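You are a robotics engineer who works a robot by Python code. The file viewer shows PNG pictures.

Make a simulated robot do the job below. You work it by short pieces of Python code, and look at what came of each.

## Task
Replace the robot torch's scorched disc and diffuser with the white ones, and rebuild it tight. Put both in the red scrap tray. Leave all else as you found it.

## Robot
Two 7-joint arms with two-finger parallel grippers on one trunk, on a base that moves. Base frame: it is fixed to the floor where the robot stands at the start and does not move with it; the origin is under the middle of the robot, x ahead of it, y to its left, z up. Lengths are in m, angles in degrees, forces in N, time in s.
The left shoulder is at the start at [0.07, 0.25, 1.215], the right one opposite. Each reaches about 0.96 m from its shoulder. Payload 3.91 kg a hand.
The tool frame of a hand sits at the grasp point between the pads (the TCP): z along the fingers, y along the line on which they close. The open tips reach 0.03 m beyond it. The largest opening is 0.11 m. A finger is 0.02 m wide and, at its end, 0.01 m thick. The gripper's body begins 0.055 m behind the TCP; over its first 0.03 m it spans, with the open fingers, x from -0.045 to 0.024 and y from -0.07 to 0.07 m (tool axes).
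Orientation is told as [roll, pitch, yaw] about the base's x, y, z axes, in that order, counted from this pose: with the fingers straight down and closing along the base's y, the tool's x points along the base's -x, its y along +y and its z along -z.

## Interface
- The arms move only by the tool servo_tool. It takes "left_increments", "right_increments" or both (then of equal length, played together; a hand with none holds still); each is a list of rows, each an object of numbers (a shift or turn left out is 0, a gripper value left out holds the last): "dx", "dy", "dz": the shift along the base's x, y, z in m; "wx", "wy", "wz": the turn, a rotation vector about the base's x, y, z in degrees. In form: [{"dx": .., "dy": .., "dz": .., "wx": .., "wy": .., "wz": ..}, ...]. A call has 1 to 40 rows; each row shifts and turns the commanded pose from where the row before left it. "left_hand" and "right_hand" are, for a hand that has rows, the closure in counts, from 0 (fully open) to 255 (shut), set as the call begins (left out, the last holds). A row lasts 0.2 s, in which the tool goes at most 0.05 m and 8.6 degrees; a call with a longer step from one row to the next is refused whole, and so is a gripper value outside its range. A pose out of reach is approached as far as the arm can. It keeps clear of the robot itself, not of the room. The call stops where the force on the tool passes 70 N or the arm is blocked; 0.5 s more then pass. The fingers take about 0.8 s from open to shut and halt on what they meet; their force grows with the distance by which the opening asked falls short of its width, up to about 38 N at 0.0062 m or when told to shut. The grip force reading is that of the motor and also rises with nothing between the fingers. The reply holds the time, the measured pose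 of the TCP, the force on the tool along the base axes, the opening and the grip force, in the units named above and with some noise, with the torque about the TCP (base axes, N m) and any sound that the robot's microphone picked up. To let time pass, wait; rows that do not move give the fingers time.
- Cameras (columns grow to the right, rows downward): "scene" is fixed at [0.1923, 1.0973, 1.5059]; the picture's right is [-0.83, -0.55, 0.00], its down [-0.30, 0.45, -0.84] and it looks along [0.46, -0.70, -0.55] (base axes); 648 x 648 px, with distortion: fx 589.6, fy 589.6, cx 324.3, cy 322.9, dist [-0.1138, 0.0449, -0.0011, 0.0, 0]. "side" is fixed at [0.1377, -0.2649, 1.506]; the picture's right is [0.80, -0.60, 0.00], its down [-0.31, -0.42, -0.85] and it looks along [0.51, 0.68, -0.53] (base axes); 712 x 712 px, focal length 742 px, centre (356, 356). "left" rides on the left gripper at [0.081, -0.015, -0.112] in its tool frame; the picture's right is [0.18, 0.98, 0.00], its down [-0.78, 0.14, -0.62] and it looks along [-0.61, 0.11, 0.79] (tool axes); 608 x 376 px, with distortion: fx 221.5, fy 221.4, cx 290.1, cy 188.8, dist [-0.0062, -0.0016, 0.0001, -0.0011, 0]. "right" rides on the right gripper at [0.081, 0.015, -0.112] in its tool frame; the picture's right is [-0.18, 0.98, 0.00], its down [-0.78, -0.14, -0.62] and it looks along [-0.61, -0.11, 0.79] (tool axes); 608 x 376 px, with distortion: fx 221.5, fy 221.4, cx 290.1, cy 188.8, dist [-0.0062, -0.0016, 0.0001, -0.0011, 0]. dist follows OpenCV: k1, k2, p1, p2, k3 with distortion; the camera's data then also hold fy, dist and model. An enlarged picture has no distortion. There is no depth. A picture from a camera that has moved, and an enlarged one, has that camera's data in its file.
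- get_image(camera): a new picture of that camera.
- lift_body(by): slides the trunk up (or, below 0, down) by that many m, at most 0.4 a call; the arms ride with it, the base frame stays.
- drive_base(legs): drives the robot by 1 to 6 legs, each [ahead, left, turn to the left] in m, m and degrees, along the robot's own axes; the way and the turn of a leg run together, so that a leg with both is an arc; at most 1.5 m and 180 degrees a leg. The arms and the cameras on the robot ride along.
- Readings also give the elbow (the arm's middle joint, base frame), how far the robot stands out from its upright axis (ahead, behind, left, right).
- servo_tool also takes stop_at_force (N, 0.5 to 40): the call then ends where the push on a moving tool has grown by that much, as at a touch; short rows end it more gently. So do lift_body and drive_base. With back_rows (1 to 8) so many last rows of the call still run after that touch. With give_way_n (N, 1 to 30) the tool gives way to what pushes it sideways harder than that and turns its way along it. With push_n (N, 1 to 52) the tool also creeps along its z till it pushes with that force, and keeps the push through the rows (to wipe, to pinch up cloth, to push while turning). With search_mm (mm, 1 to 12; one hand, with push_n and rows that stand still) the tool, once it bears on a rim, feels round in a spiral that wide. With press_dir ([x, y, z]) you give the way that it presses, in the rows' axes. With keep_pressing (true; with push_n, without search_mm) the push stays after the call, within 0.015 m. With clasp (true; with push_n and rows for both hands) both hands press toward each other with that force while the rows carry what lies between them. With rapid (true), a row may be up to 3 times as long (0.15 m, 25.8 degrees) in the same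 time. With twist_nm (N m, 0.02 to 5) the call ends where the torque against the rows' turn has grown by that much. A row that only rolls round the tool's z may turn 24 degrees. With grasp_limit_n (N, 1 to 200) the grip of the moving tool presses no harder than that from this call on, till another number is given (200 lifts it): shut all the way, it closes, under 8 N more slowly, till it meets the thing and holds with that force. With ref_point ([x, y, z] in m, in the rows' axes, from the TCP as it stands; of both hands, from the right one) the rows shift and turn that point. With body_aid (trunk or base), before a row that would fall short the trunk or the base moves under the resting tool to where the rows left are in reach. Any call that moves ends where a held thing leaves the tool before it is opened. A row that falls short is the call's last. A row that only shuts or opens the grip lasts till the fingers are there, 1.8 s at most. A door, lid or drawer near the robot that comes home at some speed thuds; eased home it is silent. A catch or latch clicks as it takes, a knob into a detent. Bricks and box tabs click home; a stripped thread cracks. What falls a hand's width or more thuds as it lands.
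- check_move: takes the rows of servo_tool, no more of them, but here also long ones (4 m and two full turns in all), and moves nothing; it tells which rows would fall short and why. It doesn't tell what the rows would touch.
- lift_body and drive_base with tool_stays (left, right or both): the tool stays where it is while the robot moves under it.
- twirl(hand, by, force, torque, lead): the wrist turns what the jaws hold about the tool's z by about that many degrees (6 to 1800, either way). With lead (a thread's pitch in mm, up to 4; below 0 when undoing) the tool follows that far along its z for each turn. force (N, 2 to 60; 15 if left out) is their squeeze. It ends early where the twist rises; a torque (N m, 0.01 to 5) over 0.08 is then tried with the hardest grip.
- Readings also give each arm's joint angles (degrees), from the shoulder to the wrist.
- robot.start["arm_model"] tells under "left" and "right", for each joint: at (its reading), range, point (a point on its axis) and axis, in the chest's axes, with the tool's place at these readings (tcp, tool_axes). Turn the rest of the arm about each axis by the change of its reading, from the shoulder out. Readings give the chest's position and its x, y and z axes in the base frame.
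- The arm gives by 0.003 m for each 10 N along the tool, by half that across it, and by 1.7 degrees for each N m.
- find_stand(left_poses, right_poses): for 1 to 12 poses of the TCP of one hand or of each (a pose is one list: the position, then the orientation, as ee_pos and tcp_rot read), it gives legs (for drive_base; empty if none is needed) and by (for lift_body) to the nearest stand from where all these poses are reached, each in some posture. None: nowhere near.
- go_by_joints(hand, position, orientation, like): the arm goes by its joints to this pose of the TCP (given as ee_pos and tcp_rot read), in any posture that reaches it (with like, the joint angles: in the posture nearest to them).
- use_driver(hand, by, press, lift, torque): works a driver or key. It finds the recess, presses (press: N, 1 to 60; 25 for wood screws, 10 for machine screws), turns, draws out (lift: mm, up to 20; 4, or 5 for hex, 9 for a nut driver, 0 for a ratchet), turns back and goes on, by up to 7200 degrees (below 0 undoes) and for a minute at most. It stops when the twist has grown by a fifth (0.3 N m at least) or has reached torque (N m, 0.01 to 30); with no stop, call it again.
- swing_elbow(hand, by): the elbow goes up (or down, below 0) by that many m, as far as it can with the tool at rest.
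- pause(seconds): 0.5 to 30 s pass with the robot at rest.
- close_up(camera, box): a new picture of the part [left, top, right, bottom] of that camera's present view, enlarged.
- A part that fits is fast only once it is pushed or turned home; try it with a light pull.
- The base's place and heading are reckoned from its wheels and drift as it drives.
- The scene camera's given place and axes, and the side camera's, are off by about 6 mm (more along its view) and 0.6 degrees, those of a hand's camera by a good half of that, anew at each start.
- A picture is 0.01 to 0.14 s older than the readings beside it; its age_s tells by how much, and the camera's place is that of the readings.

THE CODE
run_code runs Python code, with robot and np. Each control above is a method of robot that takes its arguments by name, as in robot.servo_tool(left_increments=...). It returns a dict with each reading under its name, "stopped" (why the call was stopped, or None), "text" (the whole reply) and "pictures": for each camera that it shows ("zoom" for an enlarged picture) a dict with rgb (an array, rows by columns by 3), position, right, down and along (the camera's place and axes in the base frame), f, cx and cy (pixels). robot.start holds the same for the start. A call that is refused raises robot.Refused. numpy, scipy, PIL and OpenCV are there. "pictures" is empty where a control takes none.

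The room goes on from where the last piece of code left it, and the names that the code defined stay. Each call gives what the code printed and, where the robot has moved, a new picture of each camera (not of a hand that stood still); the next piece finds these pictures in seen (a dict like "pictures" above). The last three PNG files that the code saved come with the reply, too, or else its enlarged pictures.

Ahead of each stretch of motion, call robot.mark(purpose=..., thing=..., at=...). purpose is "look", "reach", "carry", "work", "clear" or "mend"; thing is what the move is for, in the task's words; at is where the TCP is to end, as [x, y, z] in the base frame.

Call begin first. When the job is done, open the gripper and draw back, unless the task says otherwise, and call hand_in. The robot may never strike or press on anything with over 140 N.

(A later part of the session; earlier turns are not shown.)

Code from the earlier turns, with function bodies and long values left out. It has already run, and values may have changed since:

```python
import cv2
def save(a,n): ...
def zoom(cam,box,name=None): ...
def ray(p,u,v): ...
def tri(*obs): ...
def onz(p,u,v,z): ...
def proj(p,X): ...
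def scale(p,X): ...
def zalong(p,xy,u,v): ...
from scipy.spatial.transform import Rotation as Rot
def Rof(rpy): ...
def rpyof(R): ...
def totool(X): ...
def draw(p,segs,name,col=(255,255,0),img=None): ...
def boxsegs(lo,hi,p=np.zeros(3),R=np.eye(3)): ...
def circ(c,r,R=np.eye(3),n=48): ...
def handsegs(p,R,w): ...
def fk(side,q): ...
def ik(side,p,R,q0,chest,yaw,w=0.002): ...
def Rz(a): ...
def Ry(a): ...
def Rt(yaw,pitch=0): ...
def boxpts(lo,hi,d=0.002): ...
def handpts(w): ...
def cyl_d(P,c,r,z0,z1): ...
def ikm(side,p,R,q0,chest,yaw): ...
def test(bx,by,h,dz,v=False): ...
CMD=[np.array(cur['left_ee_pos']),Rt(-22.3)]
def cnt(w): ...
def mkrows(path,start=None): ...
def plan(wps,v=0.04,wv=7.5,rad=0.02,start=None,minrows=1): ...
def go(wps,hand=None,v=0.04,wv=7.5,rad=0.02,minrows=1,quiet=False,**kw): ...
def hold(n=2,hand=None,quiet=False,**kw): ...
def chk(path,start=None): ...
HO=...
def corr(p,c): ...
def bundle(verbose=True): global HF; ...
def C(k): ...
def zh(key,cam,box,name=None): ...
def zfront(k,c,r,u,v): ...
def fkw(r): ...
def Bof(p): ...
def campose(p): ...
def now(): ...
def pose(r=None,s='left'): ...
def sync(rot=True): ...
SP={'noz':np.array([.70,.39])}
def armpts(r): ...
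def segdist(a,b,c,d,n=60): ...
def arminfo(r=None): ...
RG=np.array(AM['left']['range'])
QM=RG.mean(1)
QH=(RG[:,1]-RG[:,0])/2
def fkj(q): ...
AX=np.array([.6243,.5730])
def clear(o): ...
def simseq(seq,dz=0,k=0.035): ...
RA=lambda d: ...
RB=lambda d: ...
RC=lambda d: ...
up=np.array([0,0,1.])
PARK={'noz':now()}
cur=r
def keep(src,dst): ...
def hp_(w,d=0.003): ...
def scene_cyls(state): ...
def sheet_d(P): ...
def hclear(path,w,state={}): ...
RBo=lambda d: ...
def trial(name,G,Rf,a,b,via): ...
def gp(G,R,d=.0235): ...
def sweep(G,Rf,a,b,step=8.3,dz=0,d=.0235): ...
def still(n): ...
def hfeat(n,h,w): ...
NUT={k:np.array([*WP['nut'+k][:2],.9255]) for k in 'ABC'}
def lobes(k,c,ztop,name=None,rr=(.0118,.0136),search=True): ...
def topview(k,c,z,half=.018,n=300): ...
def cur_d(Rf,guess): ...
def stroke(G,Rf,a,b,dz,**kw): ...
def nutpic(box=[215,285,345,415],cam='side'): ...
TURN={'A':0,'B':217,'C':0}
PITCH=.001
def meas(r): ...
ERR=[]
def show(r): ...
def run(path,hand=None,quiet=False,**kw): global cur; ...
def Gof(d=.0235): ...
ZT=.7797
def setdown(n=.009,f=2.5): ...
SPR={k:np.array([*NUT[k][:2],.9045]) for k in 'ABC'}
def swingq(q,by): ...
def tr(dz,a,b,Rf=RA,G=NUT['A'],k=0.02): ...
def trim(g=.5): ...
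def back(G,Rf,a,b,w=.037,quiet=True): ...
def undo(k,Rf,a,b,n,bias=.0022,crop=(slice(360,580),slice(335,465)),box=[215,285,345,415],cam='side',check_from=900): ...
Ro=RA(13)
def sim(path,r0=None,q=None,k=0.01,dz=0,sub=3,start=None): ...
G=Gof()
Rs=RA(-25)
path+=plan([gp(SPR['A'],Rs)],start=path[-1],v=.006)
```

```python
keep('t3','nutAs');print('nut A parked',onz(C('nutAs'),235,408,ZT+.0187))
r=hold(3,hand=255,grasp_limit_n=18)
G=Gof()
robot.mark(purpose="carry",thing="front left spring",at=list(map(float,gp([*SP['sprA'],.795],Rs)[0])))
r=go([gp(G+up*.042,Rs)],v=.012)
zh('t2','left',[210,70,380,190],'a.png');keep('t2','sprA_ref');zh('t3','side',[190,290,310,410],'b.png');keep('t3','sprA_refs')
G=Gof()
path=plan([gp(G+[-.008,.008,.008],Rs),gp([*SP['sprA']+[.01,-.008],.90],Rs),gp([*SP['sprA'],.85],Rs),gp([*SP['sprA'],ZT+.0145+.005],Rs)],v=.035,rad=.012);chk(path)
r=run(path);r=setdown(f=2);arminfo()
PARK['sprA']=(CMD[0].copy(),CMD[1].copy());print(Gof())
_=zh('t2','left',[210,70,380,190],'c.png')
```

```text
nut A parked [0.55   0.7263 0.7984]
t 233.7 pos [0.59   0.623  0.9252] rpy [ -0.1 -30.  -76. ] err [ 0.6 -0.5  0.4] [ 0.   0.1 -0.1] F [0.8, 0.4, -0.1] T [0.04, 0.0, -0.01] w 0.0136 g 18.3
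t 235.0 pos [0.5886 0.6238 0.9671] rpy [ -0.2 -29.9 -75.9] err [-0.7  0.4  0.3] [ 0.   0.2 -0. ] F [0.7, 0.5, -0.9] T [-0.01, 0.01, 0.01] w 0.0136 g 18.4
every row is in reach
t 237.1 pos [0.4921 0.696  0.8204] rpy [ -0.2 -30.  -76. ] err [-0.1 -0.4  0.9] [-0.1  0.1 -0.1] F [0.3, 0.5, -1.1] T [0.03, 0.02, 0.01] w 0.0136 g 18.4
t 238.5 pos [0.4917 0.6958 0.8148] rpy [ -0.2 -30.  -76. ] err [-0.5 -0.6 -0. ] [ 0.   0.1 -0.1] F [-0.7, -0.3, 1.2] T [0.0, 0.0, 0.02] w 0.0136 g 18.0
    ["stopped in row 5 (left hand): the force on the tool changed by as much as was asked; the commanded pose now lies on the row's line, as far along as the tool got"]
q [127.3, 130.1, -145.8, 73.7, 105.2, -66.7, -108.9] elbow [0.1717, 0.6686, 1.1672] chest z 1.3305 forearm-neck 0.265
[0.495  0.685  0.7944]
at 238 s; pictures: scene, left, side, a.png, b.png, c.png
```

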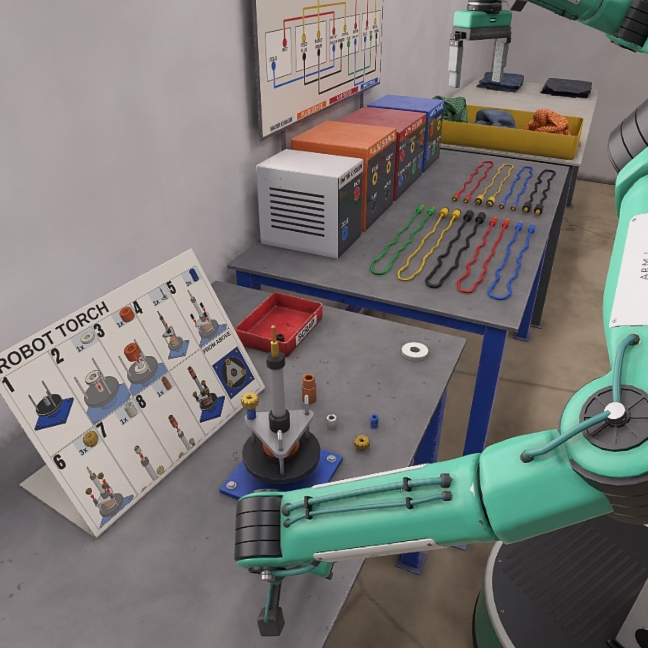

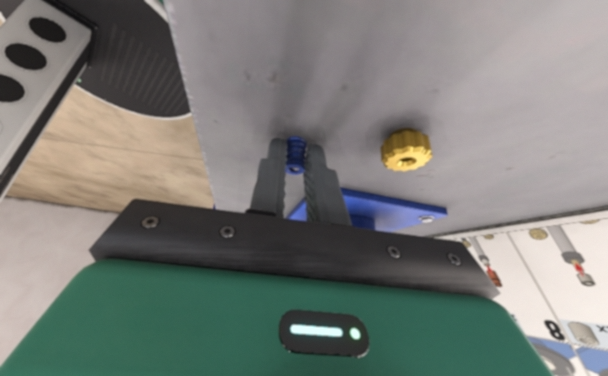

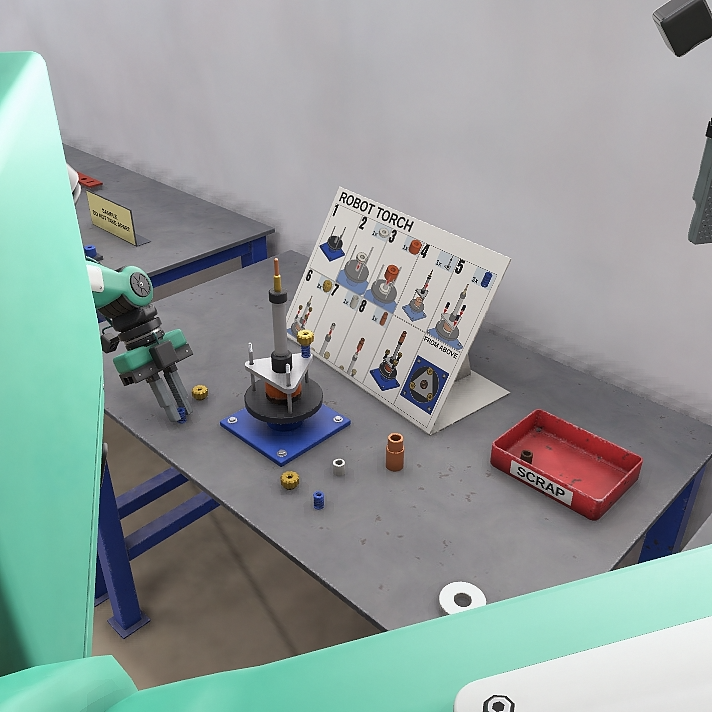

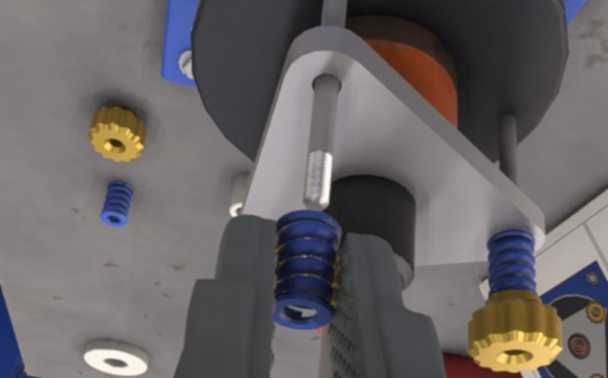

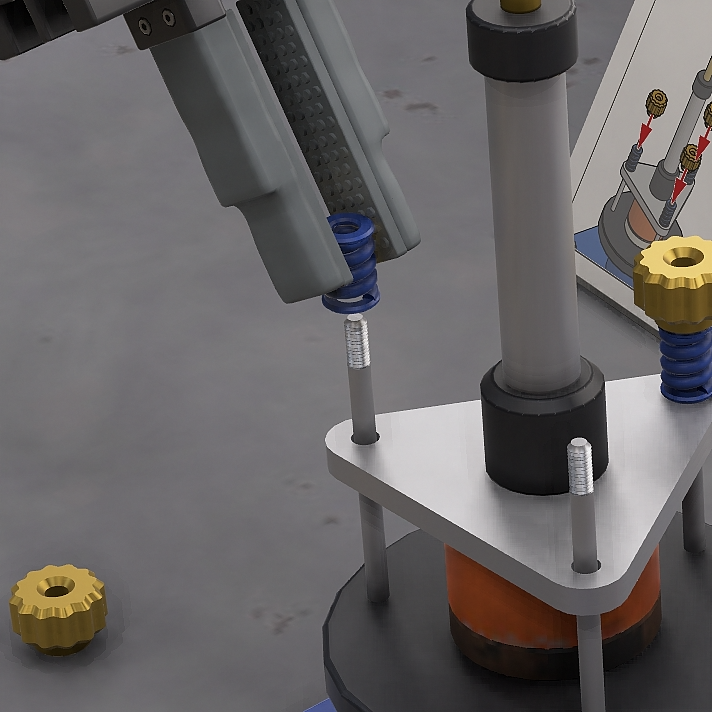

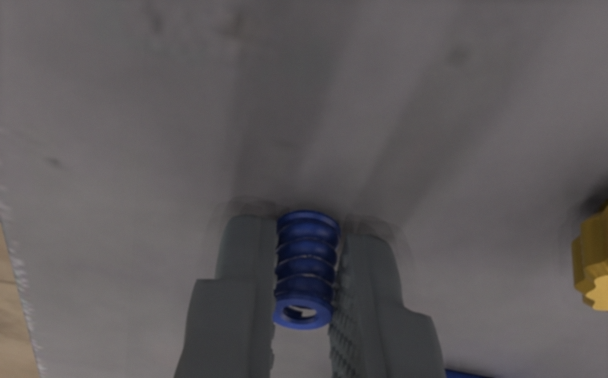

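```python
G=Gof()
mid=gp([.62,.70,1.0],Rt(-25,10))
pC1=still(2)+plan([gp(G+up*.05,Rs),mid],wv=7.8,rad=.03)
o=sim(pC1);print(len(pC1),clear(o),hclear(pC1,.036,{'skip':'AB'}))
for by in (0,.1,.15,.2):
    q=swingq(o[-1][0],by) if by else o[-1][0]
    for a,b in ((-50,70),):
        pC2=plan([gp([.685,.62,.985],RC(a)),gp(NUT['C']+up*.03,RC(a))],start=mid,wv=7.8)+plan([gp(NUT['C'],RC(a))],start=gp(NUT['C']+up*.03,RC(a)),v=.008)
        o2=sim(pC2,q=q);print(by,np.round(q),clear(o2),hclear(pC2,.036,{'skip':'ABC'}) if by==0 else '')
        p3=(sweep(NUT['C'],RC,a,b)+sweep(NUT['C'],RC,b,a))*2;o3=sim(p3,q=o2[-1][0]);Q=np.array([x[0] for x in o3]);print('    ',clear(o3),np.abs(np.diff(Q,axis=0)).max(0).round())
```

```text
13 ((np.float64(0.107), 'fore', 'neck', 9), 'margin 1', 'err 0.1', 'end q', array([  99,  105, -114,   88,   85,  -84,  -18]), array([0.3 , 0.7 , 1.31])) (0.0521, 'body', 'tip', 12.0)
0 [  99.  105. -114.   88.   85.  -84.  -18.] ((np.float64(0.047), 'fore', 'neck', 10), 'margin 22', 'err 0.1', 'end q', array([  81,   78, -114,   82,   85,  -87,  -13]), array([0.46, 0.63, 1.31])) (0.0131, 'fing', 'neck', 5.0)
     ((np.float64(0.036), 'fore', 'neck', 59), 'margin 20', 'err 0.1', 'end q', array([ 51,  79, -77,  82,  78, -93, -13]), array([0.45, 0.64, 1.27])) [1. 2. 1. 3. 4. 5. 6.]
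0.1 [ 30. 105. -66.  88. 103. -66. -19.] ((np.float64(0.026), 'fore', 'neck', 10), 'margin 13', 'err 0.1', 'end q', array([ 31,  76, -51,  82,  73, -98, -15]), array([0.43, 0.64, 1.24])) 
     ((np.float64(0.02), 'fore', 'neck', 58), 'margin 11', 'err 0.1', 'end q', array([  24,   75,  -42,   82,   70, -101,  -16]), array([0.43, 0.64, 1.23])) [4. 3. 2. 3. 7. 7. 6.]
0.15 [  0. 111. -49.  88. 116. -55. -24.] ((np.float64(0.007), 'fore', 'neck', 10), 'margin 4', 'err 9.7', 'end q', array([  12,   69,  -22,   82,   61, -108,  -19]), array([0.41, 0.63, 1.19])) 
     ((np.float64(0.0), 'fore', 'neck', 55), 'margin 1', 'err 0.1', 'end q', array([  12,   68,  -21,   82,   60, -108,  -19]), array([0.41, 0.63, 1.18])) [3. 2. 5. 3. 2. 2. 7.]
0.2 [-28. 123. -44.  88. 146. -41. -41.] ((np.float64(0.084), 'fore', 'neck', 10), 'margin 1', 'err 0.1', 'end q', array([-64, 133,  -9,  82, 131, -52, -24]), array([0.57, 0.49, 1.43])) 
     ((np.float64(0.072), 'fore', 'neck', 14), 'margin 1', 'err 18.4', 'end q', array([-63, 126,  -1,  82, 120, -59, -19]), array([0.55, 0.53, 1.42])) [ 7. 12. 17.  3. 24.  7. 15.]
at 238 s; pictures: none, as the robot has not moved
```

```python
path=still(2)+plan([gp(G+up*.05,Rs),gp([.62,.70,1.0],Rt(-50,8)),gp([.68,.635,.99],RC(-55)),gp(NUT['C']+up*.028,RC(-55))],wv=7.8,rad=.03)
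o=sim(path);print(len(path),clear(o),hclear(path,.036,{'skip':'AB'}));chk(path)
p3=sweep(NUT['C'],RC,-55,70);print(hclear([gp(NUT['C'],RC(-55))]+p3,.037,{'skip':'ABC'}))
robot.mark(purpose="reach",thing="rear thumb nut",at=list(map(float,gp(NUT['C'],RC(-55))[0])))
r=run(path,hand=cnt(.037),grasp_limit_n=200);arminfo()
zh('t2','left',[210,70,380,190],'a.png');zh('t3','side',[240,200,400,360],'b.png');_=zh('t','scene',[200,470,360,630],'c.png');keep('t','Aparts')
```

```text
15 ((np.float64(0.065), 'fore', 'neck', 14), 'margin 1', 'err 0.1', 'end q', array([  89,   80, -119,   86,   83,  -89,  -15]), array([0.45, 0.64, 1.32])) (0.0115, 'fing', 'neck', 14.0)
every row is in reach
(0.009, 'fing', 'collar', 16.0)
t 242.2 pos [0.6802 0.5736 0.9748] rpy [ -0.2  30.  -46.3] err [-1.2  0.8  1. ] [-0.1  0.1 -0.2] F [-0.2, 0.9, 0.5] T [-0.02, 0.0, -0.03] w 0.0368 g 0.1
q [92.1, 80.5, -122.1, 87.5, 83.1, -88.8, -15.1] elbow [0.453, 0.6418, 1.3249] chest z 1.3348 forearm-neck 0.13
at 242 s; pictures: scene, left, side, a.png, b.png, c.png
```

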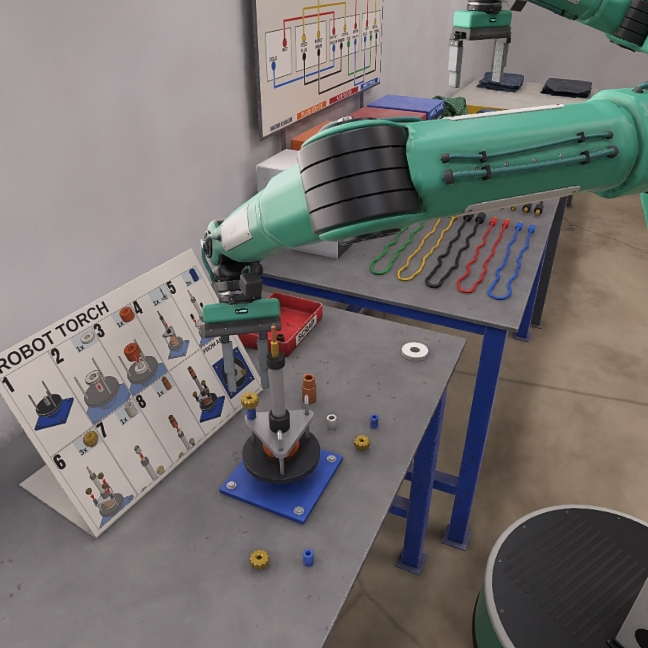

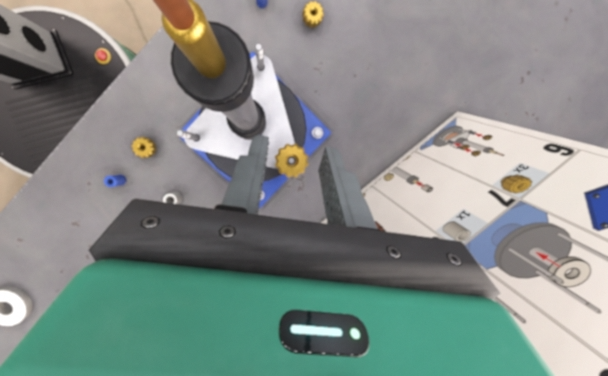

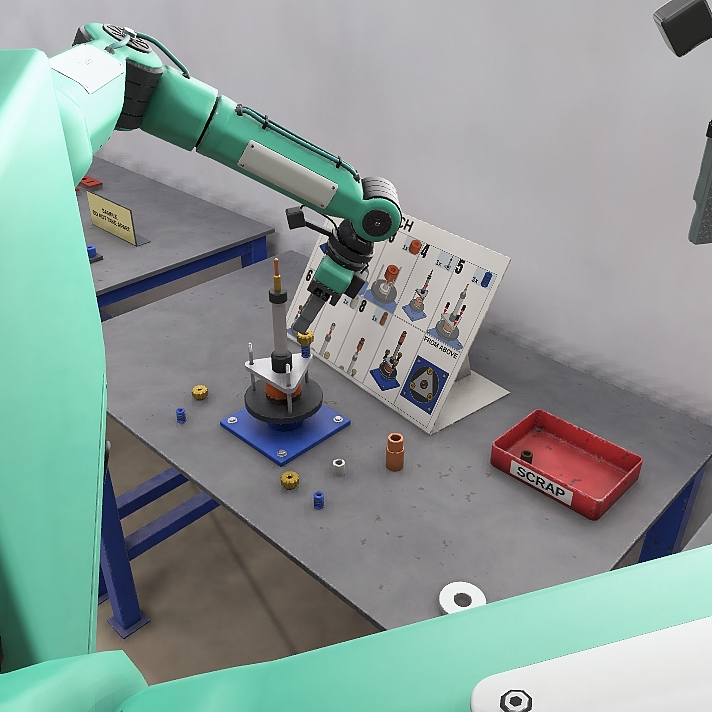

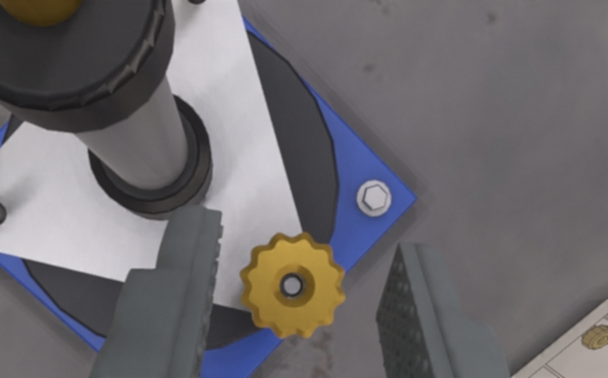

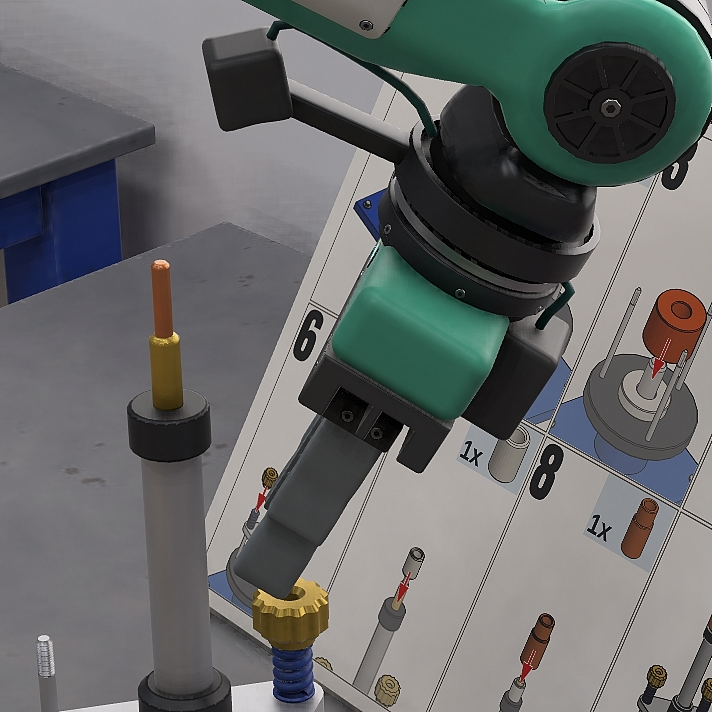

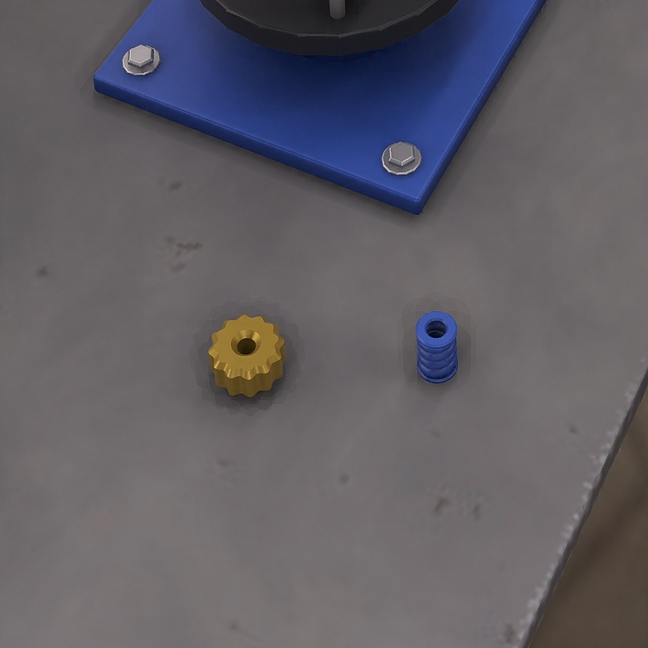

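```python
print('nut A',onz(C('Aparts'),246,342,ZT+.0187),'spring A',onz(C('Aparts'),436,328,ZT+.0222))
r=go([gp(NUT['C'],RC(-55))],v=.008);trim(.5)
zh('t2','left',[210,70,380,190],'a.png')
robot.mark(purpose="work",thing="rear thumb nut",at=list(map(float,gp(NUT['C'],RC(70))[0])))
path=[gp(NUT['C'],RC(-55))]*3+sweep(NUT['C'],RC,-55,-22,step=6.7)+sweep(NUT['C'],RC,-22,70,dz=.0003);chk(path)
r=run(path,hand=255,twist_nm=.9);arminfo()
TURN['C']=105
zh('t2','left',[210,70,380,190],'b.png');_=zh('t','scene',[180,330,300,450],'c.png')
```

```text
nut A [0.5499 0.7253 0.7984] spring A [0.4949 0.6848 0.8019]
t 243.6 pos [0.6819 0.5724 0.9455] rpy [ -0.2  29.9 -46.3] err [ 0.5 -0.4 -0.4] [-0.2  0.1 -0.2] F [0.0, 0.5, 0.0] T [0.02, 0.0, -0.03] w 0.0368 g 0.0
every row is in reach
t 248.5 pos [0.676  0.5922 0.9459] rpy [-0.  30.2 78.9] err [ 0.5 -0.6 -0.2] [-0.2  0.  -0.1] F [0.8, -3.9, 0.7] T [-0.13, -0.15, -0.03] w 0.0255 g 38.1
q [73.5, 91.0, -110.5, 74.5, 135.4, -64.0, 63.3] elbow [0.3859, 0.6728, 1.3255] chest z 1.3332 forearm-neck 0.133
at 248 s; pictures: scene, left, side, a.png, b.png, c.png
```

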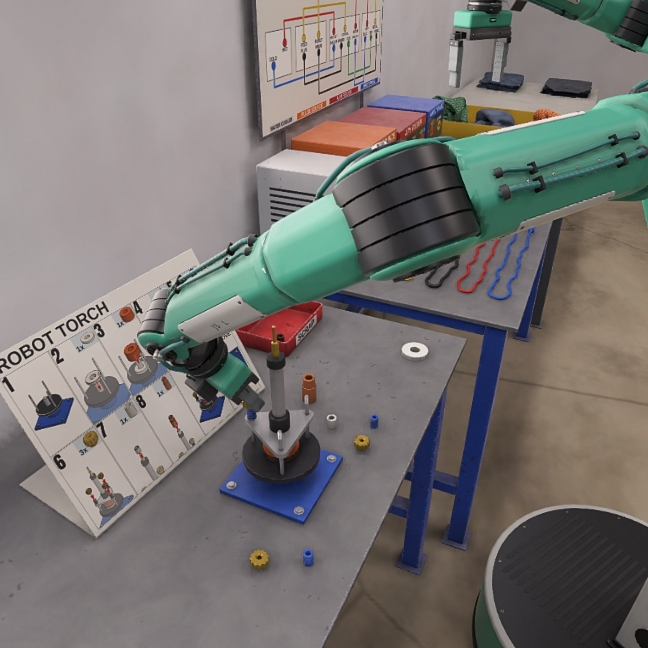

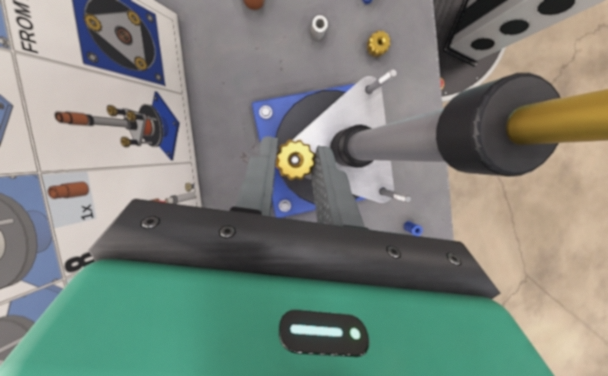

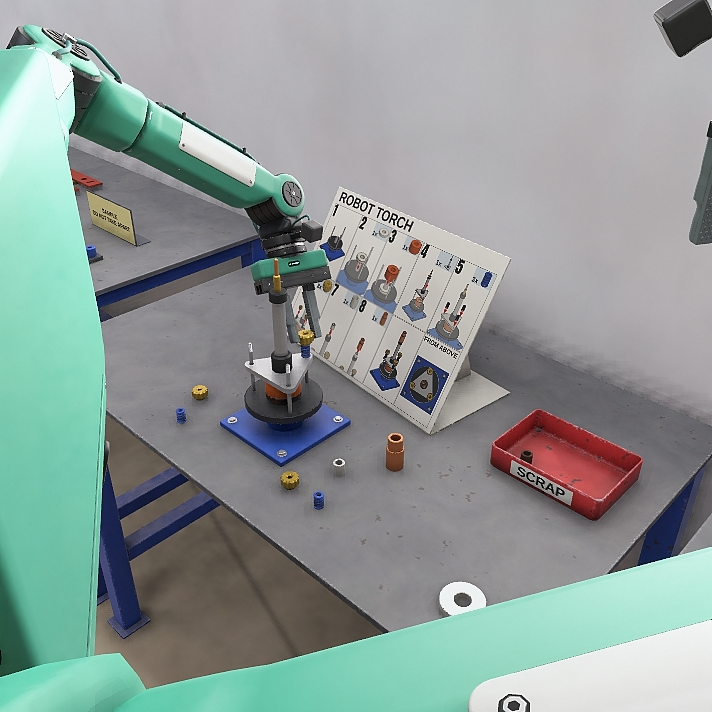

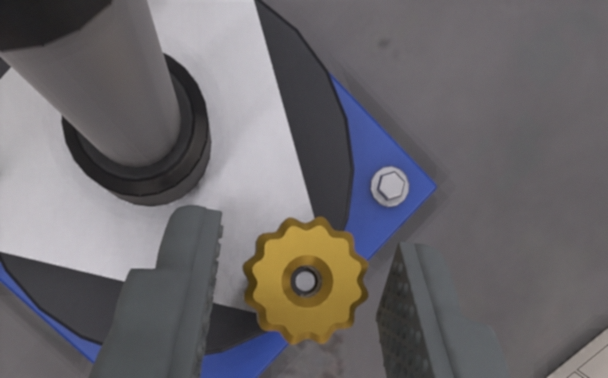

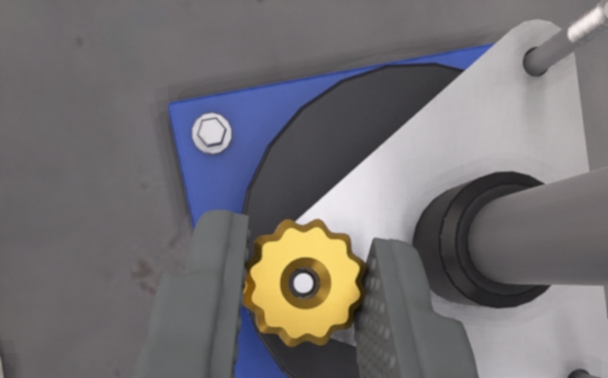

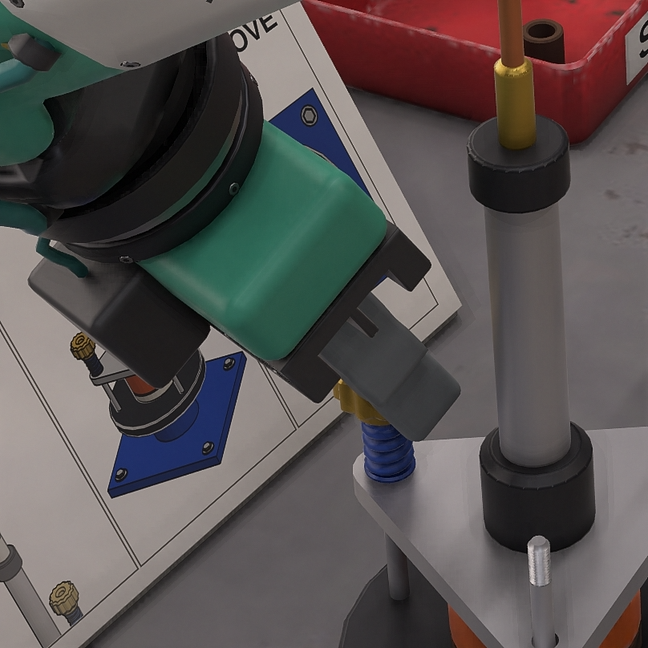

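```python
def fneck(r=None):
    P=armpts(r or cur);return segdist(P[3],P[5],[*AX,.89],[*AX,1.072])
def undo(k,Rf,a,b,n,bias=.0022,crop=(slice(360,580),slice(335,465)),box=[215,285,345,415],cam='side',check_from=900):
    ims=[]
    for i in range(n):
        G=NUT[k]+up*PITCH*TURN[k]/360
        back(G,Rf,b,a);e0=ERR[-1][0];fn=fneck()
        if cur['stopped'] or fn<.082: print('halt',fn);break
        test=TURN[k]+b-a>=check_from;dz=PITCH*(b-a)/360+(bias if test else .0004)
        r=run([gp(G,Rf(a))]*2+sweep(G,Rf,a,b,dz=dz,step=8.4)+[gp(G+up*dz,Rf(b))]*(2 if test else 0),hand=255,twist_nm=.6,quiet=True)
        TURN[k]+=b-a;print('turned',TURN[k],'t',r['t'],'F',r['left_contact_force'],'T',r['left_ft_torque'],'w',r['left_gripper_width'],'err',np.round(e0*1000,1),np.round(ERR[-1][0]*1000,1),'q',np.round(r['left_joint angles']),round(fn,3))
        ims.append(cv2.resize(nutpic(box,cam)[crop],None,fx=2,fy=2,interpolation=cv2.INTER_CUBIC))
        if r['stopped'] or (test and r['left_contact_force'][2]>-1.8) or 'heard' in r['text']: break
    if ims: save(np.hstack(ims[-5:]),'b.png')
undo('C',RC,-55,70,9,crop=(slice(300,500),slice(290,420)),box=[245,280,365,400],check_from=1040)
```

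```text
turned 230 t 257.4 F [-2.0, -2.4, 1.1] T [-0.07, -0.16, -0.04] w 0.0255 err [ 0.4  1.4 -0.1] [ 0.3 -1.6 -0.1] q [  69.   91. -106.   75.  136.  -64.   64.] 0.11
turned 355 t 265.7 F [-0.3, -1.6, -0.5] T [0.05, -0.04, 0.02] w 0.0257 err [-0.5 -0.6 -1.7] [ 0.6 -0.6 -1.9] q [  67.   91. -105.   75.  136.  -64.   63.] 0.11
turned 480 t 274.3 F [0.7, -2.9, -0.7] T [0.08, -0.05, 0.0] w 0.0244 err [-0.1 -1.2 -2. ] [ 0.9 -0.2 -1.5] q [  66.   91. -104.   74.  135.  -64.   63.] 0.108
turned 605 t 283.1 F [5.8, 0.0, 0.2] T [0.02, -0.04, 0.03] w 0.0244 err [-0.1  0.2 -1.2] [ 0.6 -0.5 -1.2] q [  67.   91. -104.   75.  135.  -64.   63.] 0.108
turned 730 t 292.4 F [1.4, -3.5, -0.7] T [-0.08, -0.19, -0.06] w 0.0252 err [-0.7 -0.6 -1.6] [ 0.2 -1.1 -1.7] q [ 61.  91. -98.  75. 136. -64.  64.] 0.106
turned 855 t 301.2 F [1.4, 2.1, 2.8] T [-0.13, -0.15, -0.01] w 0.0259 err [ 0.1 -0.7 -1.4] [-0.1 -0.7 -2.1] q [ 62.  91. -98.  75. 135. -64.  64.] 0.107
turned 980 t 309.4 F [2.5, 1.8, 2.4] T [0.1, -0.13, 0.03] w 0.0254 err [ 0.  -1.3 -1.1] [ 0.3  0.6 -2. ] q [ 59.  91. -97.  75. 135. -63.  63.] 0.107
turned 1105 t 318.9 F [0.8, -0.9, -1.1] T [-0.01, 0.01, -0.02] w 0.0244 err [-0.1  0.2 -2.3] [ 0.6 -1.   0. ] q [ 55.  91. -92.  75. 135. -64.  64.] 0.105
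at 319 s; pictures: scene, left, side, b.png
```

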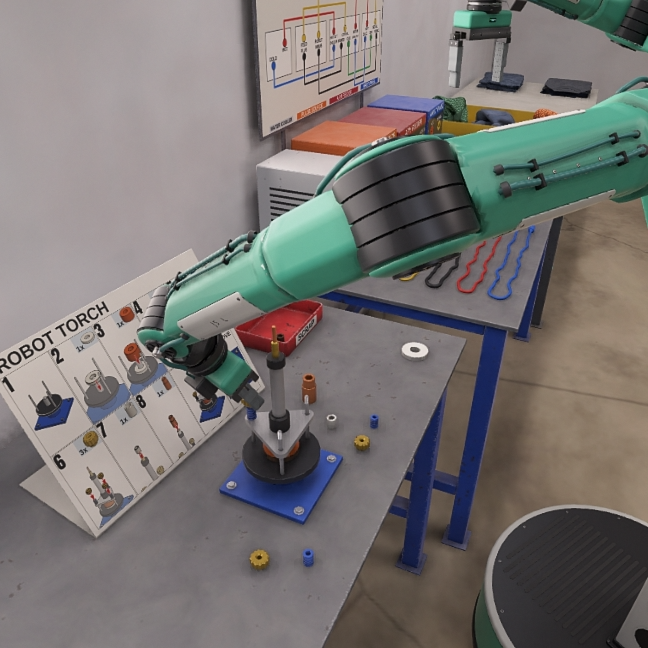

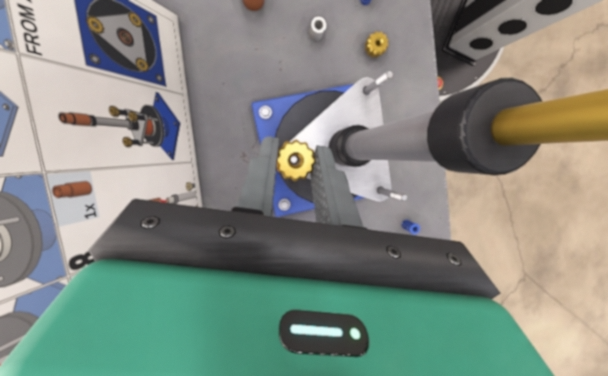

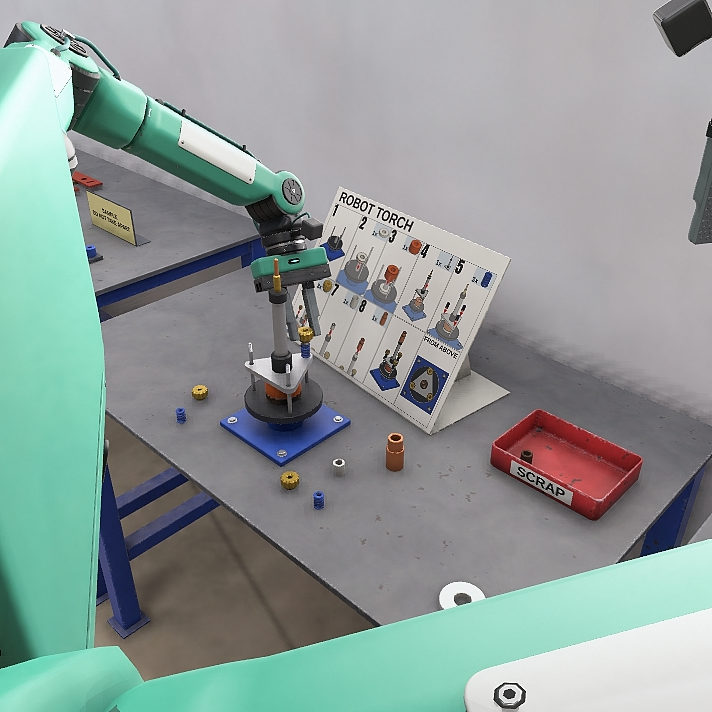

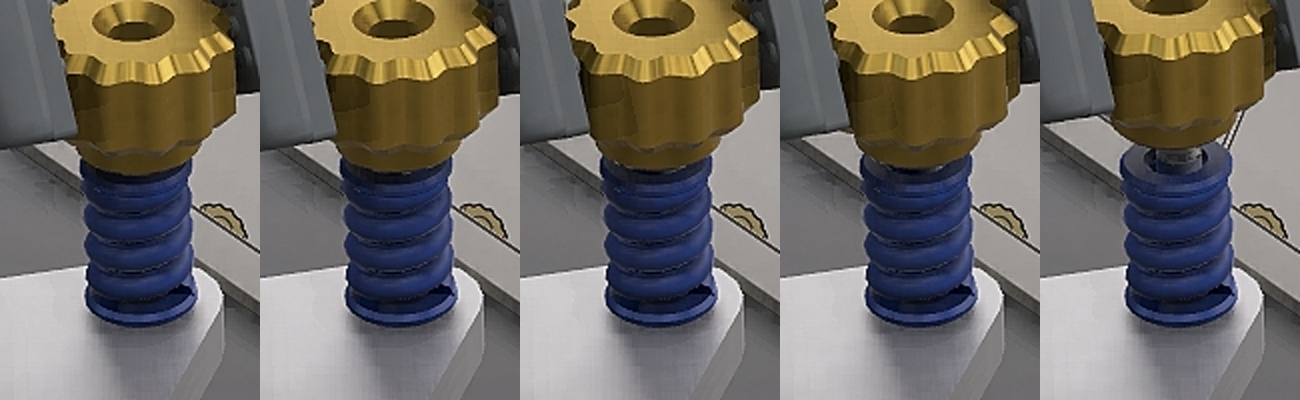

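```python
G=Gof();print(G);Ro=RC(70);Rp=RC(100)
SP['nutC']=np.array([.625,.715]);SP['sprC']=np.array([.625,.345])
path=[gp(G+up*.006,Ro)]+plan([gp(G+up*.034,Ro),gp([.665,.65,.95],RC(78)),gp([*SP['nutC'],.87],Rp),gp([*SP['nutC'],ZT+.0125+.005],Rp)],v=.035,rad=.010,start=gp(G+up*.006,Ro))
print(np.array([p+R@[0,0,.0235] for p,R in path[:4]]));chk(path);print(clear(sim(path)),hclear(path,.026,{'skip':'ABC'}))
robot.mark(purpose="carry",thing="rear thumb nut",at=list(map(float,path[-1][0])))
r=run(path);arminfo()
r=setdown()
PARK['nutC']=(CMD[0].copy(),CMD[1].copy());print(Gof())
zh('t2','left',[210,70,380,190],'a.png');_=zh('t3','side',[170,290,290,410],'c.png')
```

```text
[0.6733 0.5812 0.9308]
[[0.6733 0.5812 0.9368]
 [0.6733 0.5812 0.9535]
 [0.6711 0.5993 0.9609]
 [0.6672 0.6316 0.954 ]]
left hand would fall short: row 9, 10, 11 (row 9: joint 3, 5 at its end (1 is at the shoulder); short by 0.035 m and 0.0 degrees; another posture of the arm reaches the last pose; with body_aid the robot looks for a place from which the rows are in reach)
((np.float64(0.076), 'fore', 'neck', 0), 'margin 1', 'err 65.4', 'end q', array([  79,   95, -137,   68,  163,  -48,   58]), array([0.36, 0.69, 1.32])) (0.0144, 'fing', 'neck', 1.0)
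t 322.4 pos [0.6209 0.7244 0.8872] rpy [ -0.   29.7 109. ] err [-0.3 -1.7 69.7] [ 0.3  0.1 -0. ] F [-0.1, -0.1, -0.2] T [-0.01, 0.02, -0.03] w 0.0244 g 37.9
    ['left hand out of reach, approached as far as the arm can: row 9 (row 9: joint 3, 5 at its end (1 is at the shoulder); short by 0.034 m and 0.0 degrees)']
q [89.3, 94.5, -145.1, 62.5, 162.6, -52.9, 57.4] elbow [0.3589, 0.6894, 1.3179] chest z 1.3344 forearm-neck 0.232
t 323.3 pos [0.6198 0.7228 0.8843] rpy [  0.1  29.3 109.1] err [-1.4 -3.3 75.8] [0.6 0.3 0. ] F [0.3, 0.1, -1.3] T [0.02, 0.02, 0.05] w 0.0244 g 37.9
    ['left hand out of reach, approached as far as the arm can: row 4 (row 4: joint 3, 5 at its end (1 is at the shoulder); short by 0.004 m and 0.0 degrees)']
[0.625  0.715  0.7882]
at 323 s; pictures: scene, left, side, a.png, c.png
```

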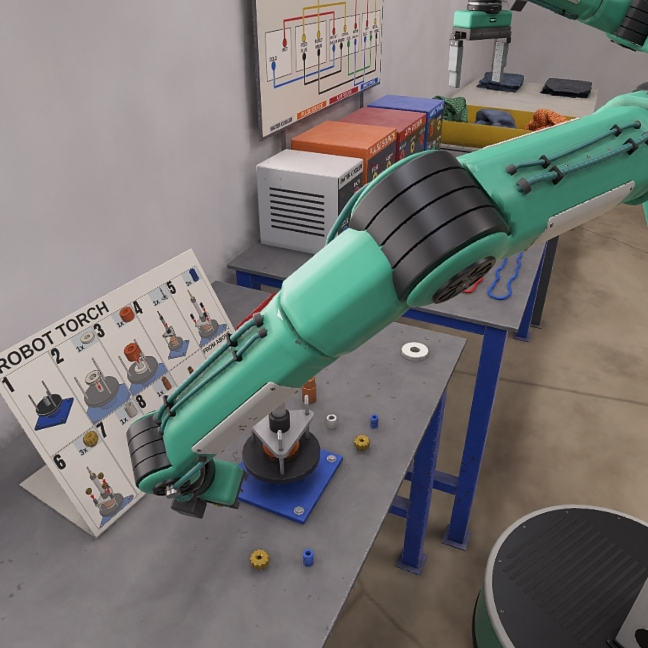

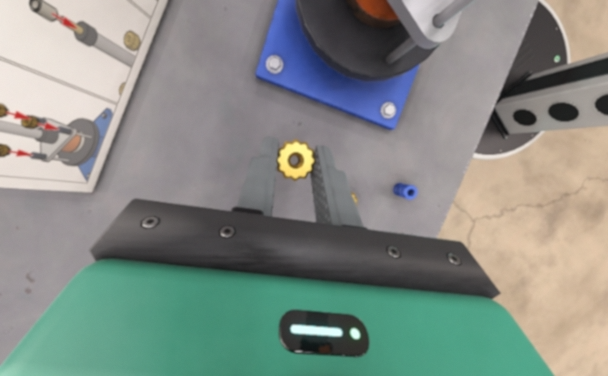

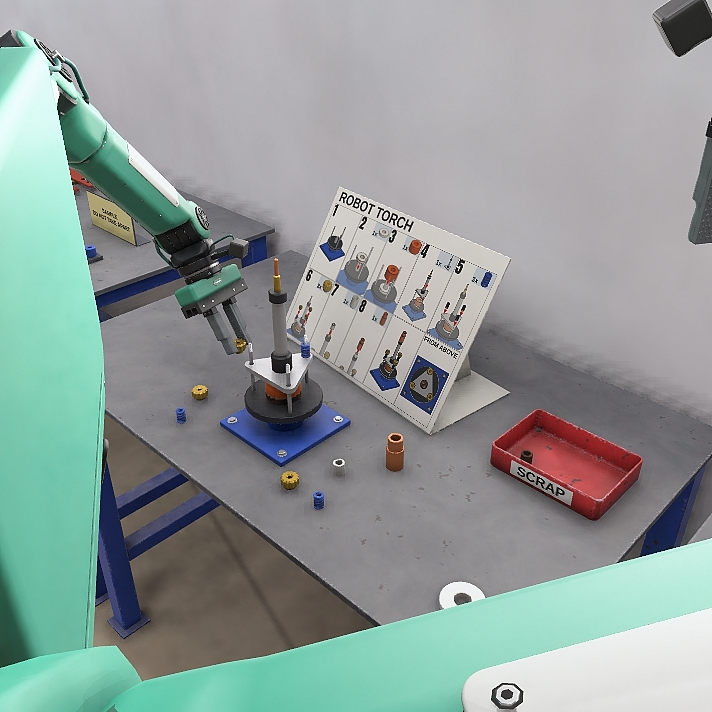

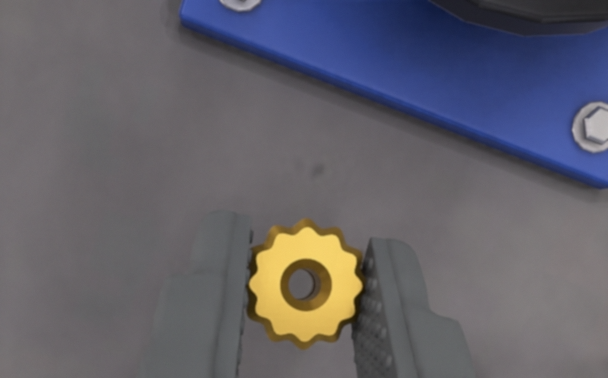

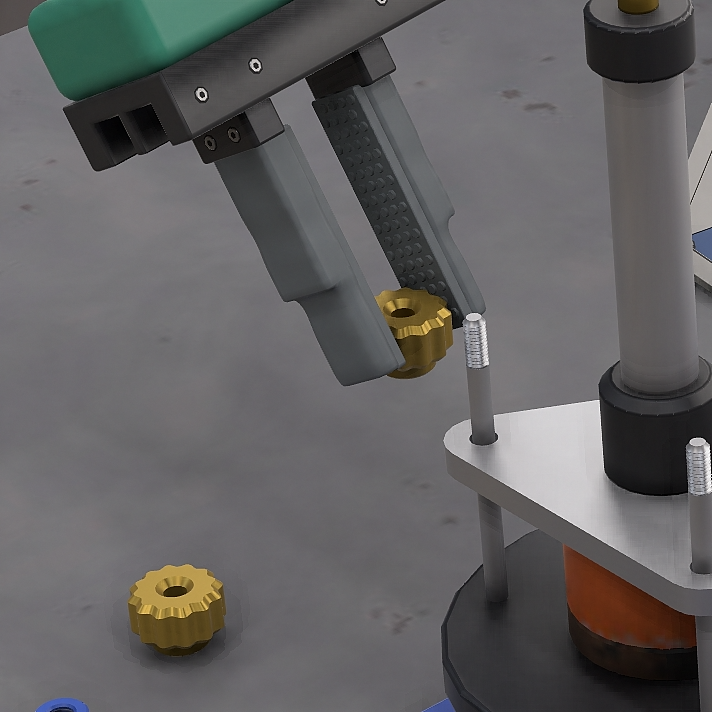

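```python
def resync(r):
    global cur
    cur=r;p,R=meas(r);CMD[0]=p;CMD[1]=R
def chk(path,start=None):
    n=len(path);sub=path if n<=40 else path[1::2]+[path[-1]]
    t=robot.check_move(left_increments=mkrows(sub,start))['text'];print(t)
    if 'every row is in reach' not in t: raise RuntimeError('short')
r=robot.lift_body(by=-0.078,stop_at_force=2.5);resync(r);show(r);print(Gof());arminfo()
zh('t2','left',[210,70,380,190],'a.png');_=zh('t3','side',[170,310,290,430],'c.png')
```

```text
t 328.2 pos [0.6195 0.7235 0.813 ] rpy [  0.2  29.4 109.1] err [0. 0. 0.] [0. 0. 0.] F [0.6, 0.0, -0.3] T [0.02, -0.03, 0.0] w 0.0244 g 37.9
    ['stopped: the force on the tool changed by as much as was asked; the commanded pose is now the measured one']
[0.6232 0.7126 0.7925]
q [86.5, 94.2, -142.9, 62.7, 162.8, -52.5, 57.6] elbow [0.3606, 0.6852, 1.2474] chest z 1.261 forearm-neck 0.226
at 328 s; pictures: scene, right, left, side, a.png, c.png
```

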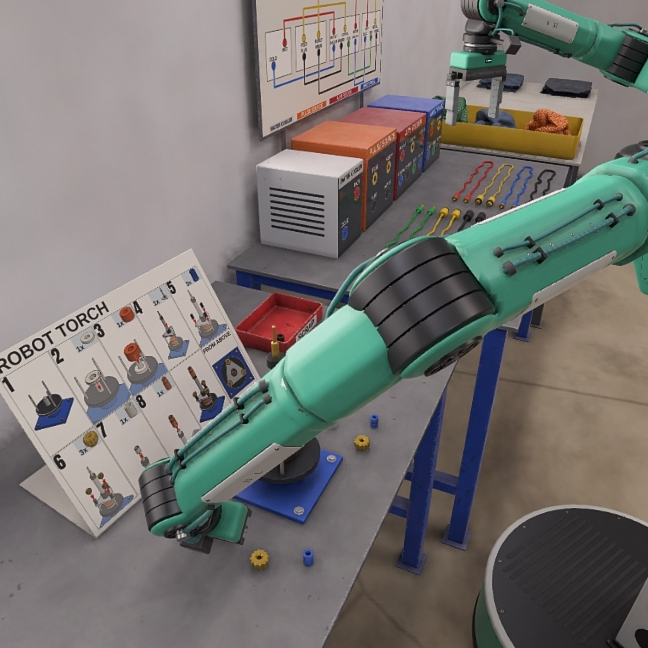

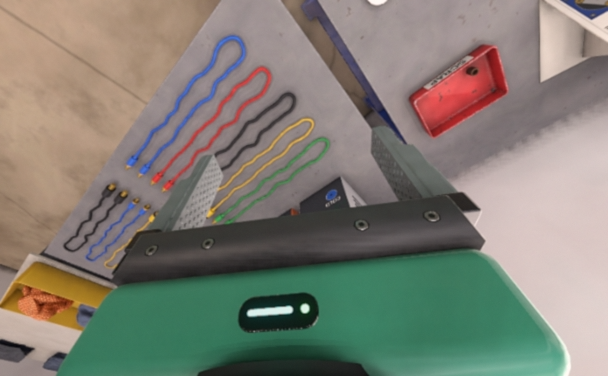

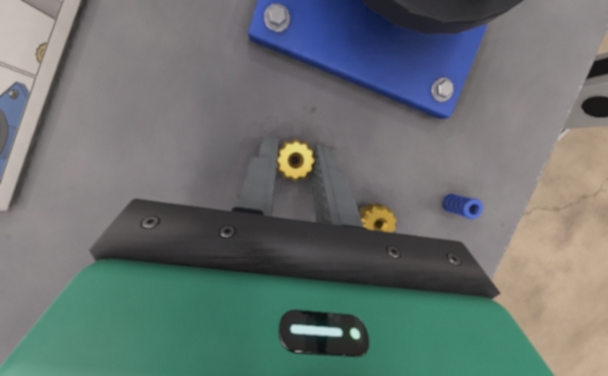

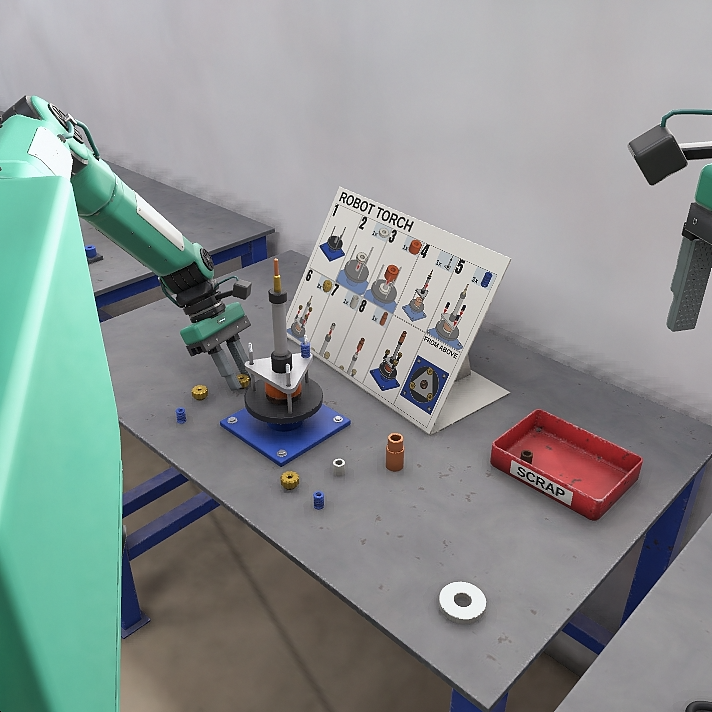

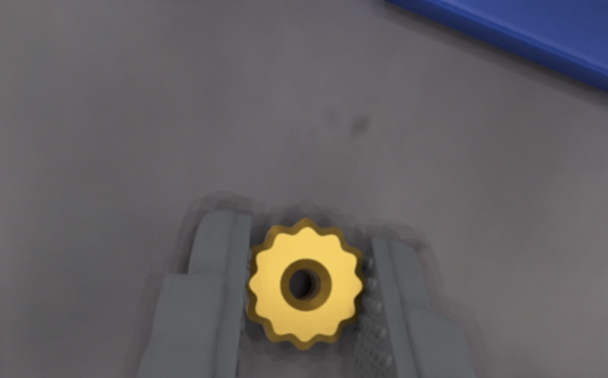

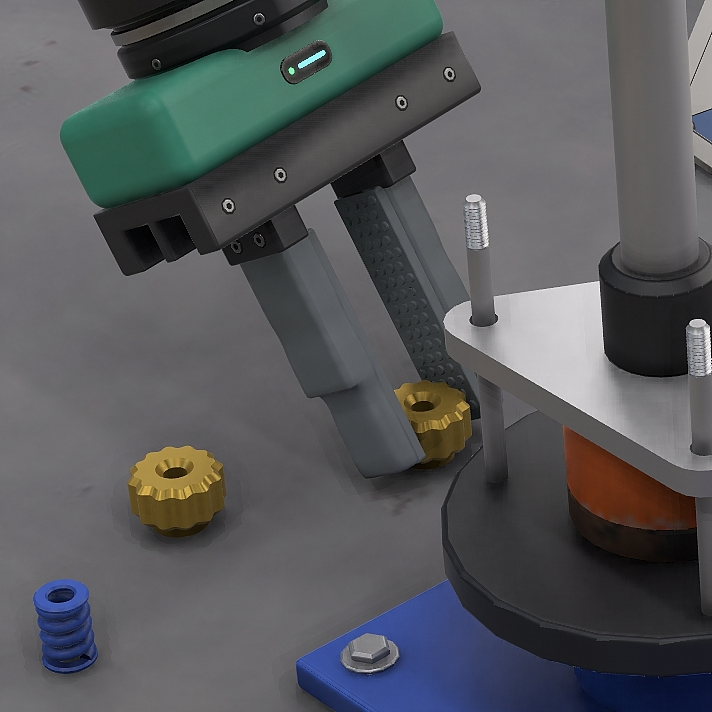

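```python
keep('t3','h20s');HO['h20s']={'+o':(229,205),'+i':(280,175),'-i':(402,103),'-o':(449,74),'led':(291,70)}
PARK['nutC']=(CMD[0].copy(),CMD[1].copy())
robot.mark(purpose="clear",thing="rear thumb nut",at=list(map(float,CMD[0]+up*.073)))
r=hold(2,hand=cnt(.034),quiet=True)
r=robot.lift_body(by=0.073);resync(r);show(r)
Rsc=RC(-40);G=Gof()
path=plan([gp([.665,.66,.955],RC(70)),gp(SPR['C']+[.004,.01,.055],RC(-10)),gp(SPR['C']+up*.045,Rsc),gp(SPR['C']+up*.012,Rsc)],v=.035,rad=.012,wv=7.8)
path+=plan([gp(SPR['C'],Rsc)],start=path[-1],v=.006);chk(path)
o=sim(path);print(clear(o),hclear(path,.034,{'skip':'ABC'}))
p2=plan([gp(SPR['C']+up*.05,Rsc),gp([.685,.50,.95],Rsc),gp([*SP['sprC'],.90],RC(-55)),gp([*SP['sprC'],.795],RC(-55))],start=path[-1]);print(clear(sim(p2,q=o[-1][0])),hclear(p2,.03,{'skip':'ABC','extra':[('noz',(.701,.389),.0135,.78,.834)]}))
```

```text
t 330.5 pos [0.6215 0.7228 0.8845] rpy [  0.3  29.3 109.1] err [0. 0. 0.] [0. 0. 0.] F [0.6, 0.2, -1.3] T [0.01, 0.02, -0.01] w 0.0338 g 0.1
every row is in reach
((np.float64(0.036), 'fore', 'neck', 24), 'margin 4', 'err 0.2', 'end q', array([  76,   76, -111,   76,   91,  -85,   -7]), array([0.47, 0.62, 1.3 ])) (0.0104, 'fing', 'collar', 24.0)
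((np.float64(0.047), 'fore', 'neck', 0), 'margin 21', 'err 0.1', 'end q', array([  62,   54, -105,   86,   81,  -82,   13]), array([0.55, 0.52, 1.21])) (0.0144, 'fing', 'collar', 0.0)
at 331 s; pictures: scene, right, left, side
```

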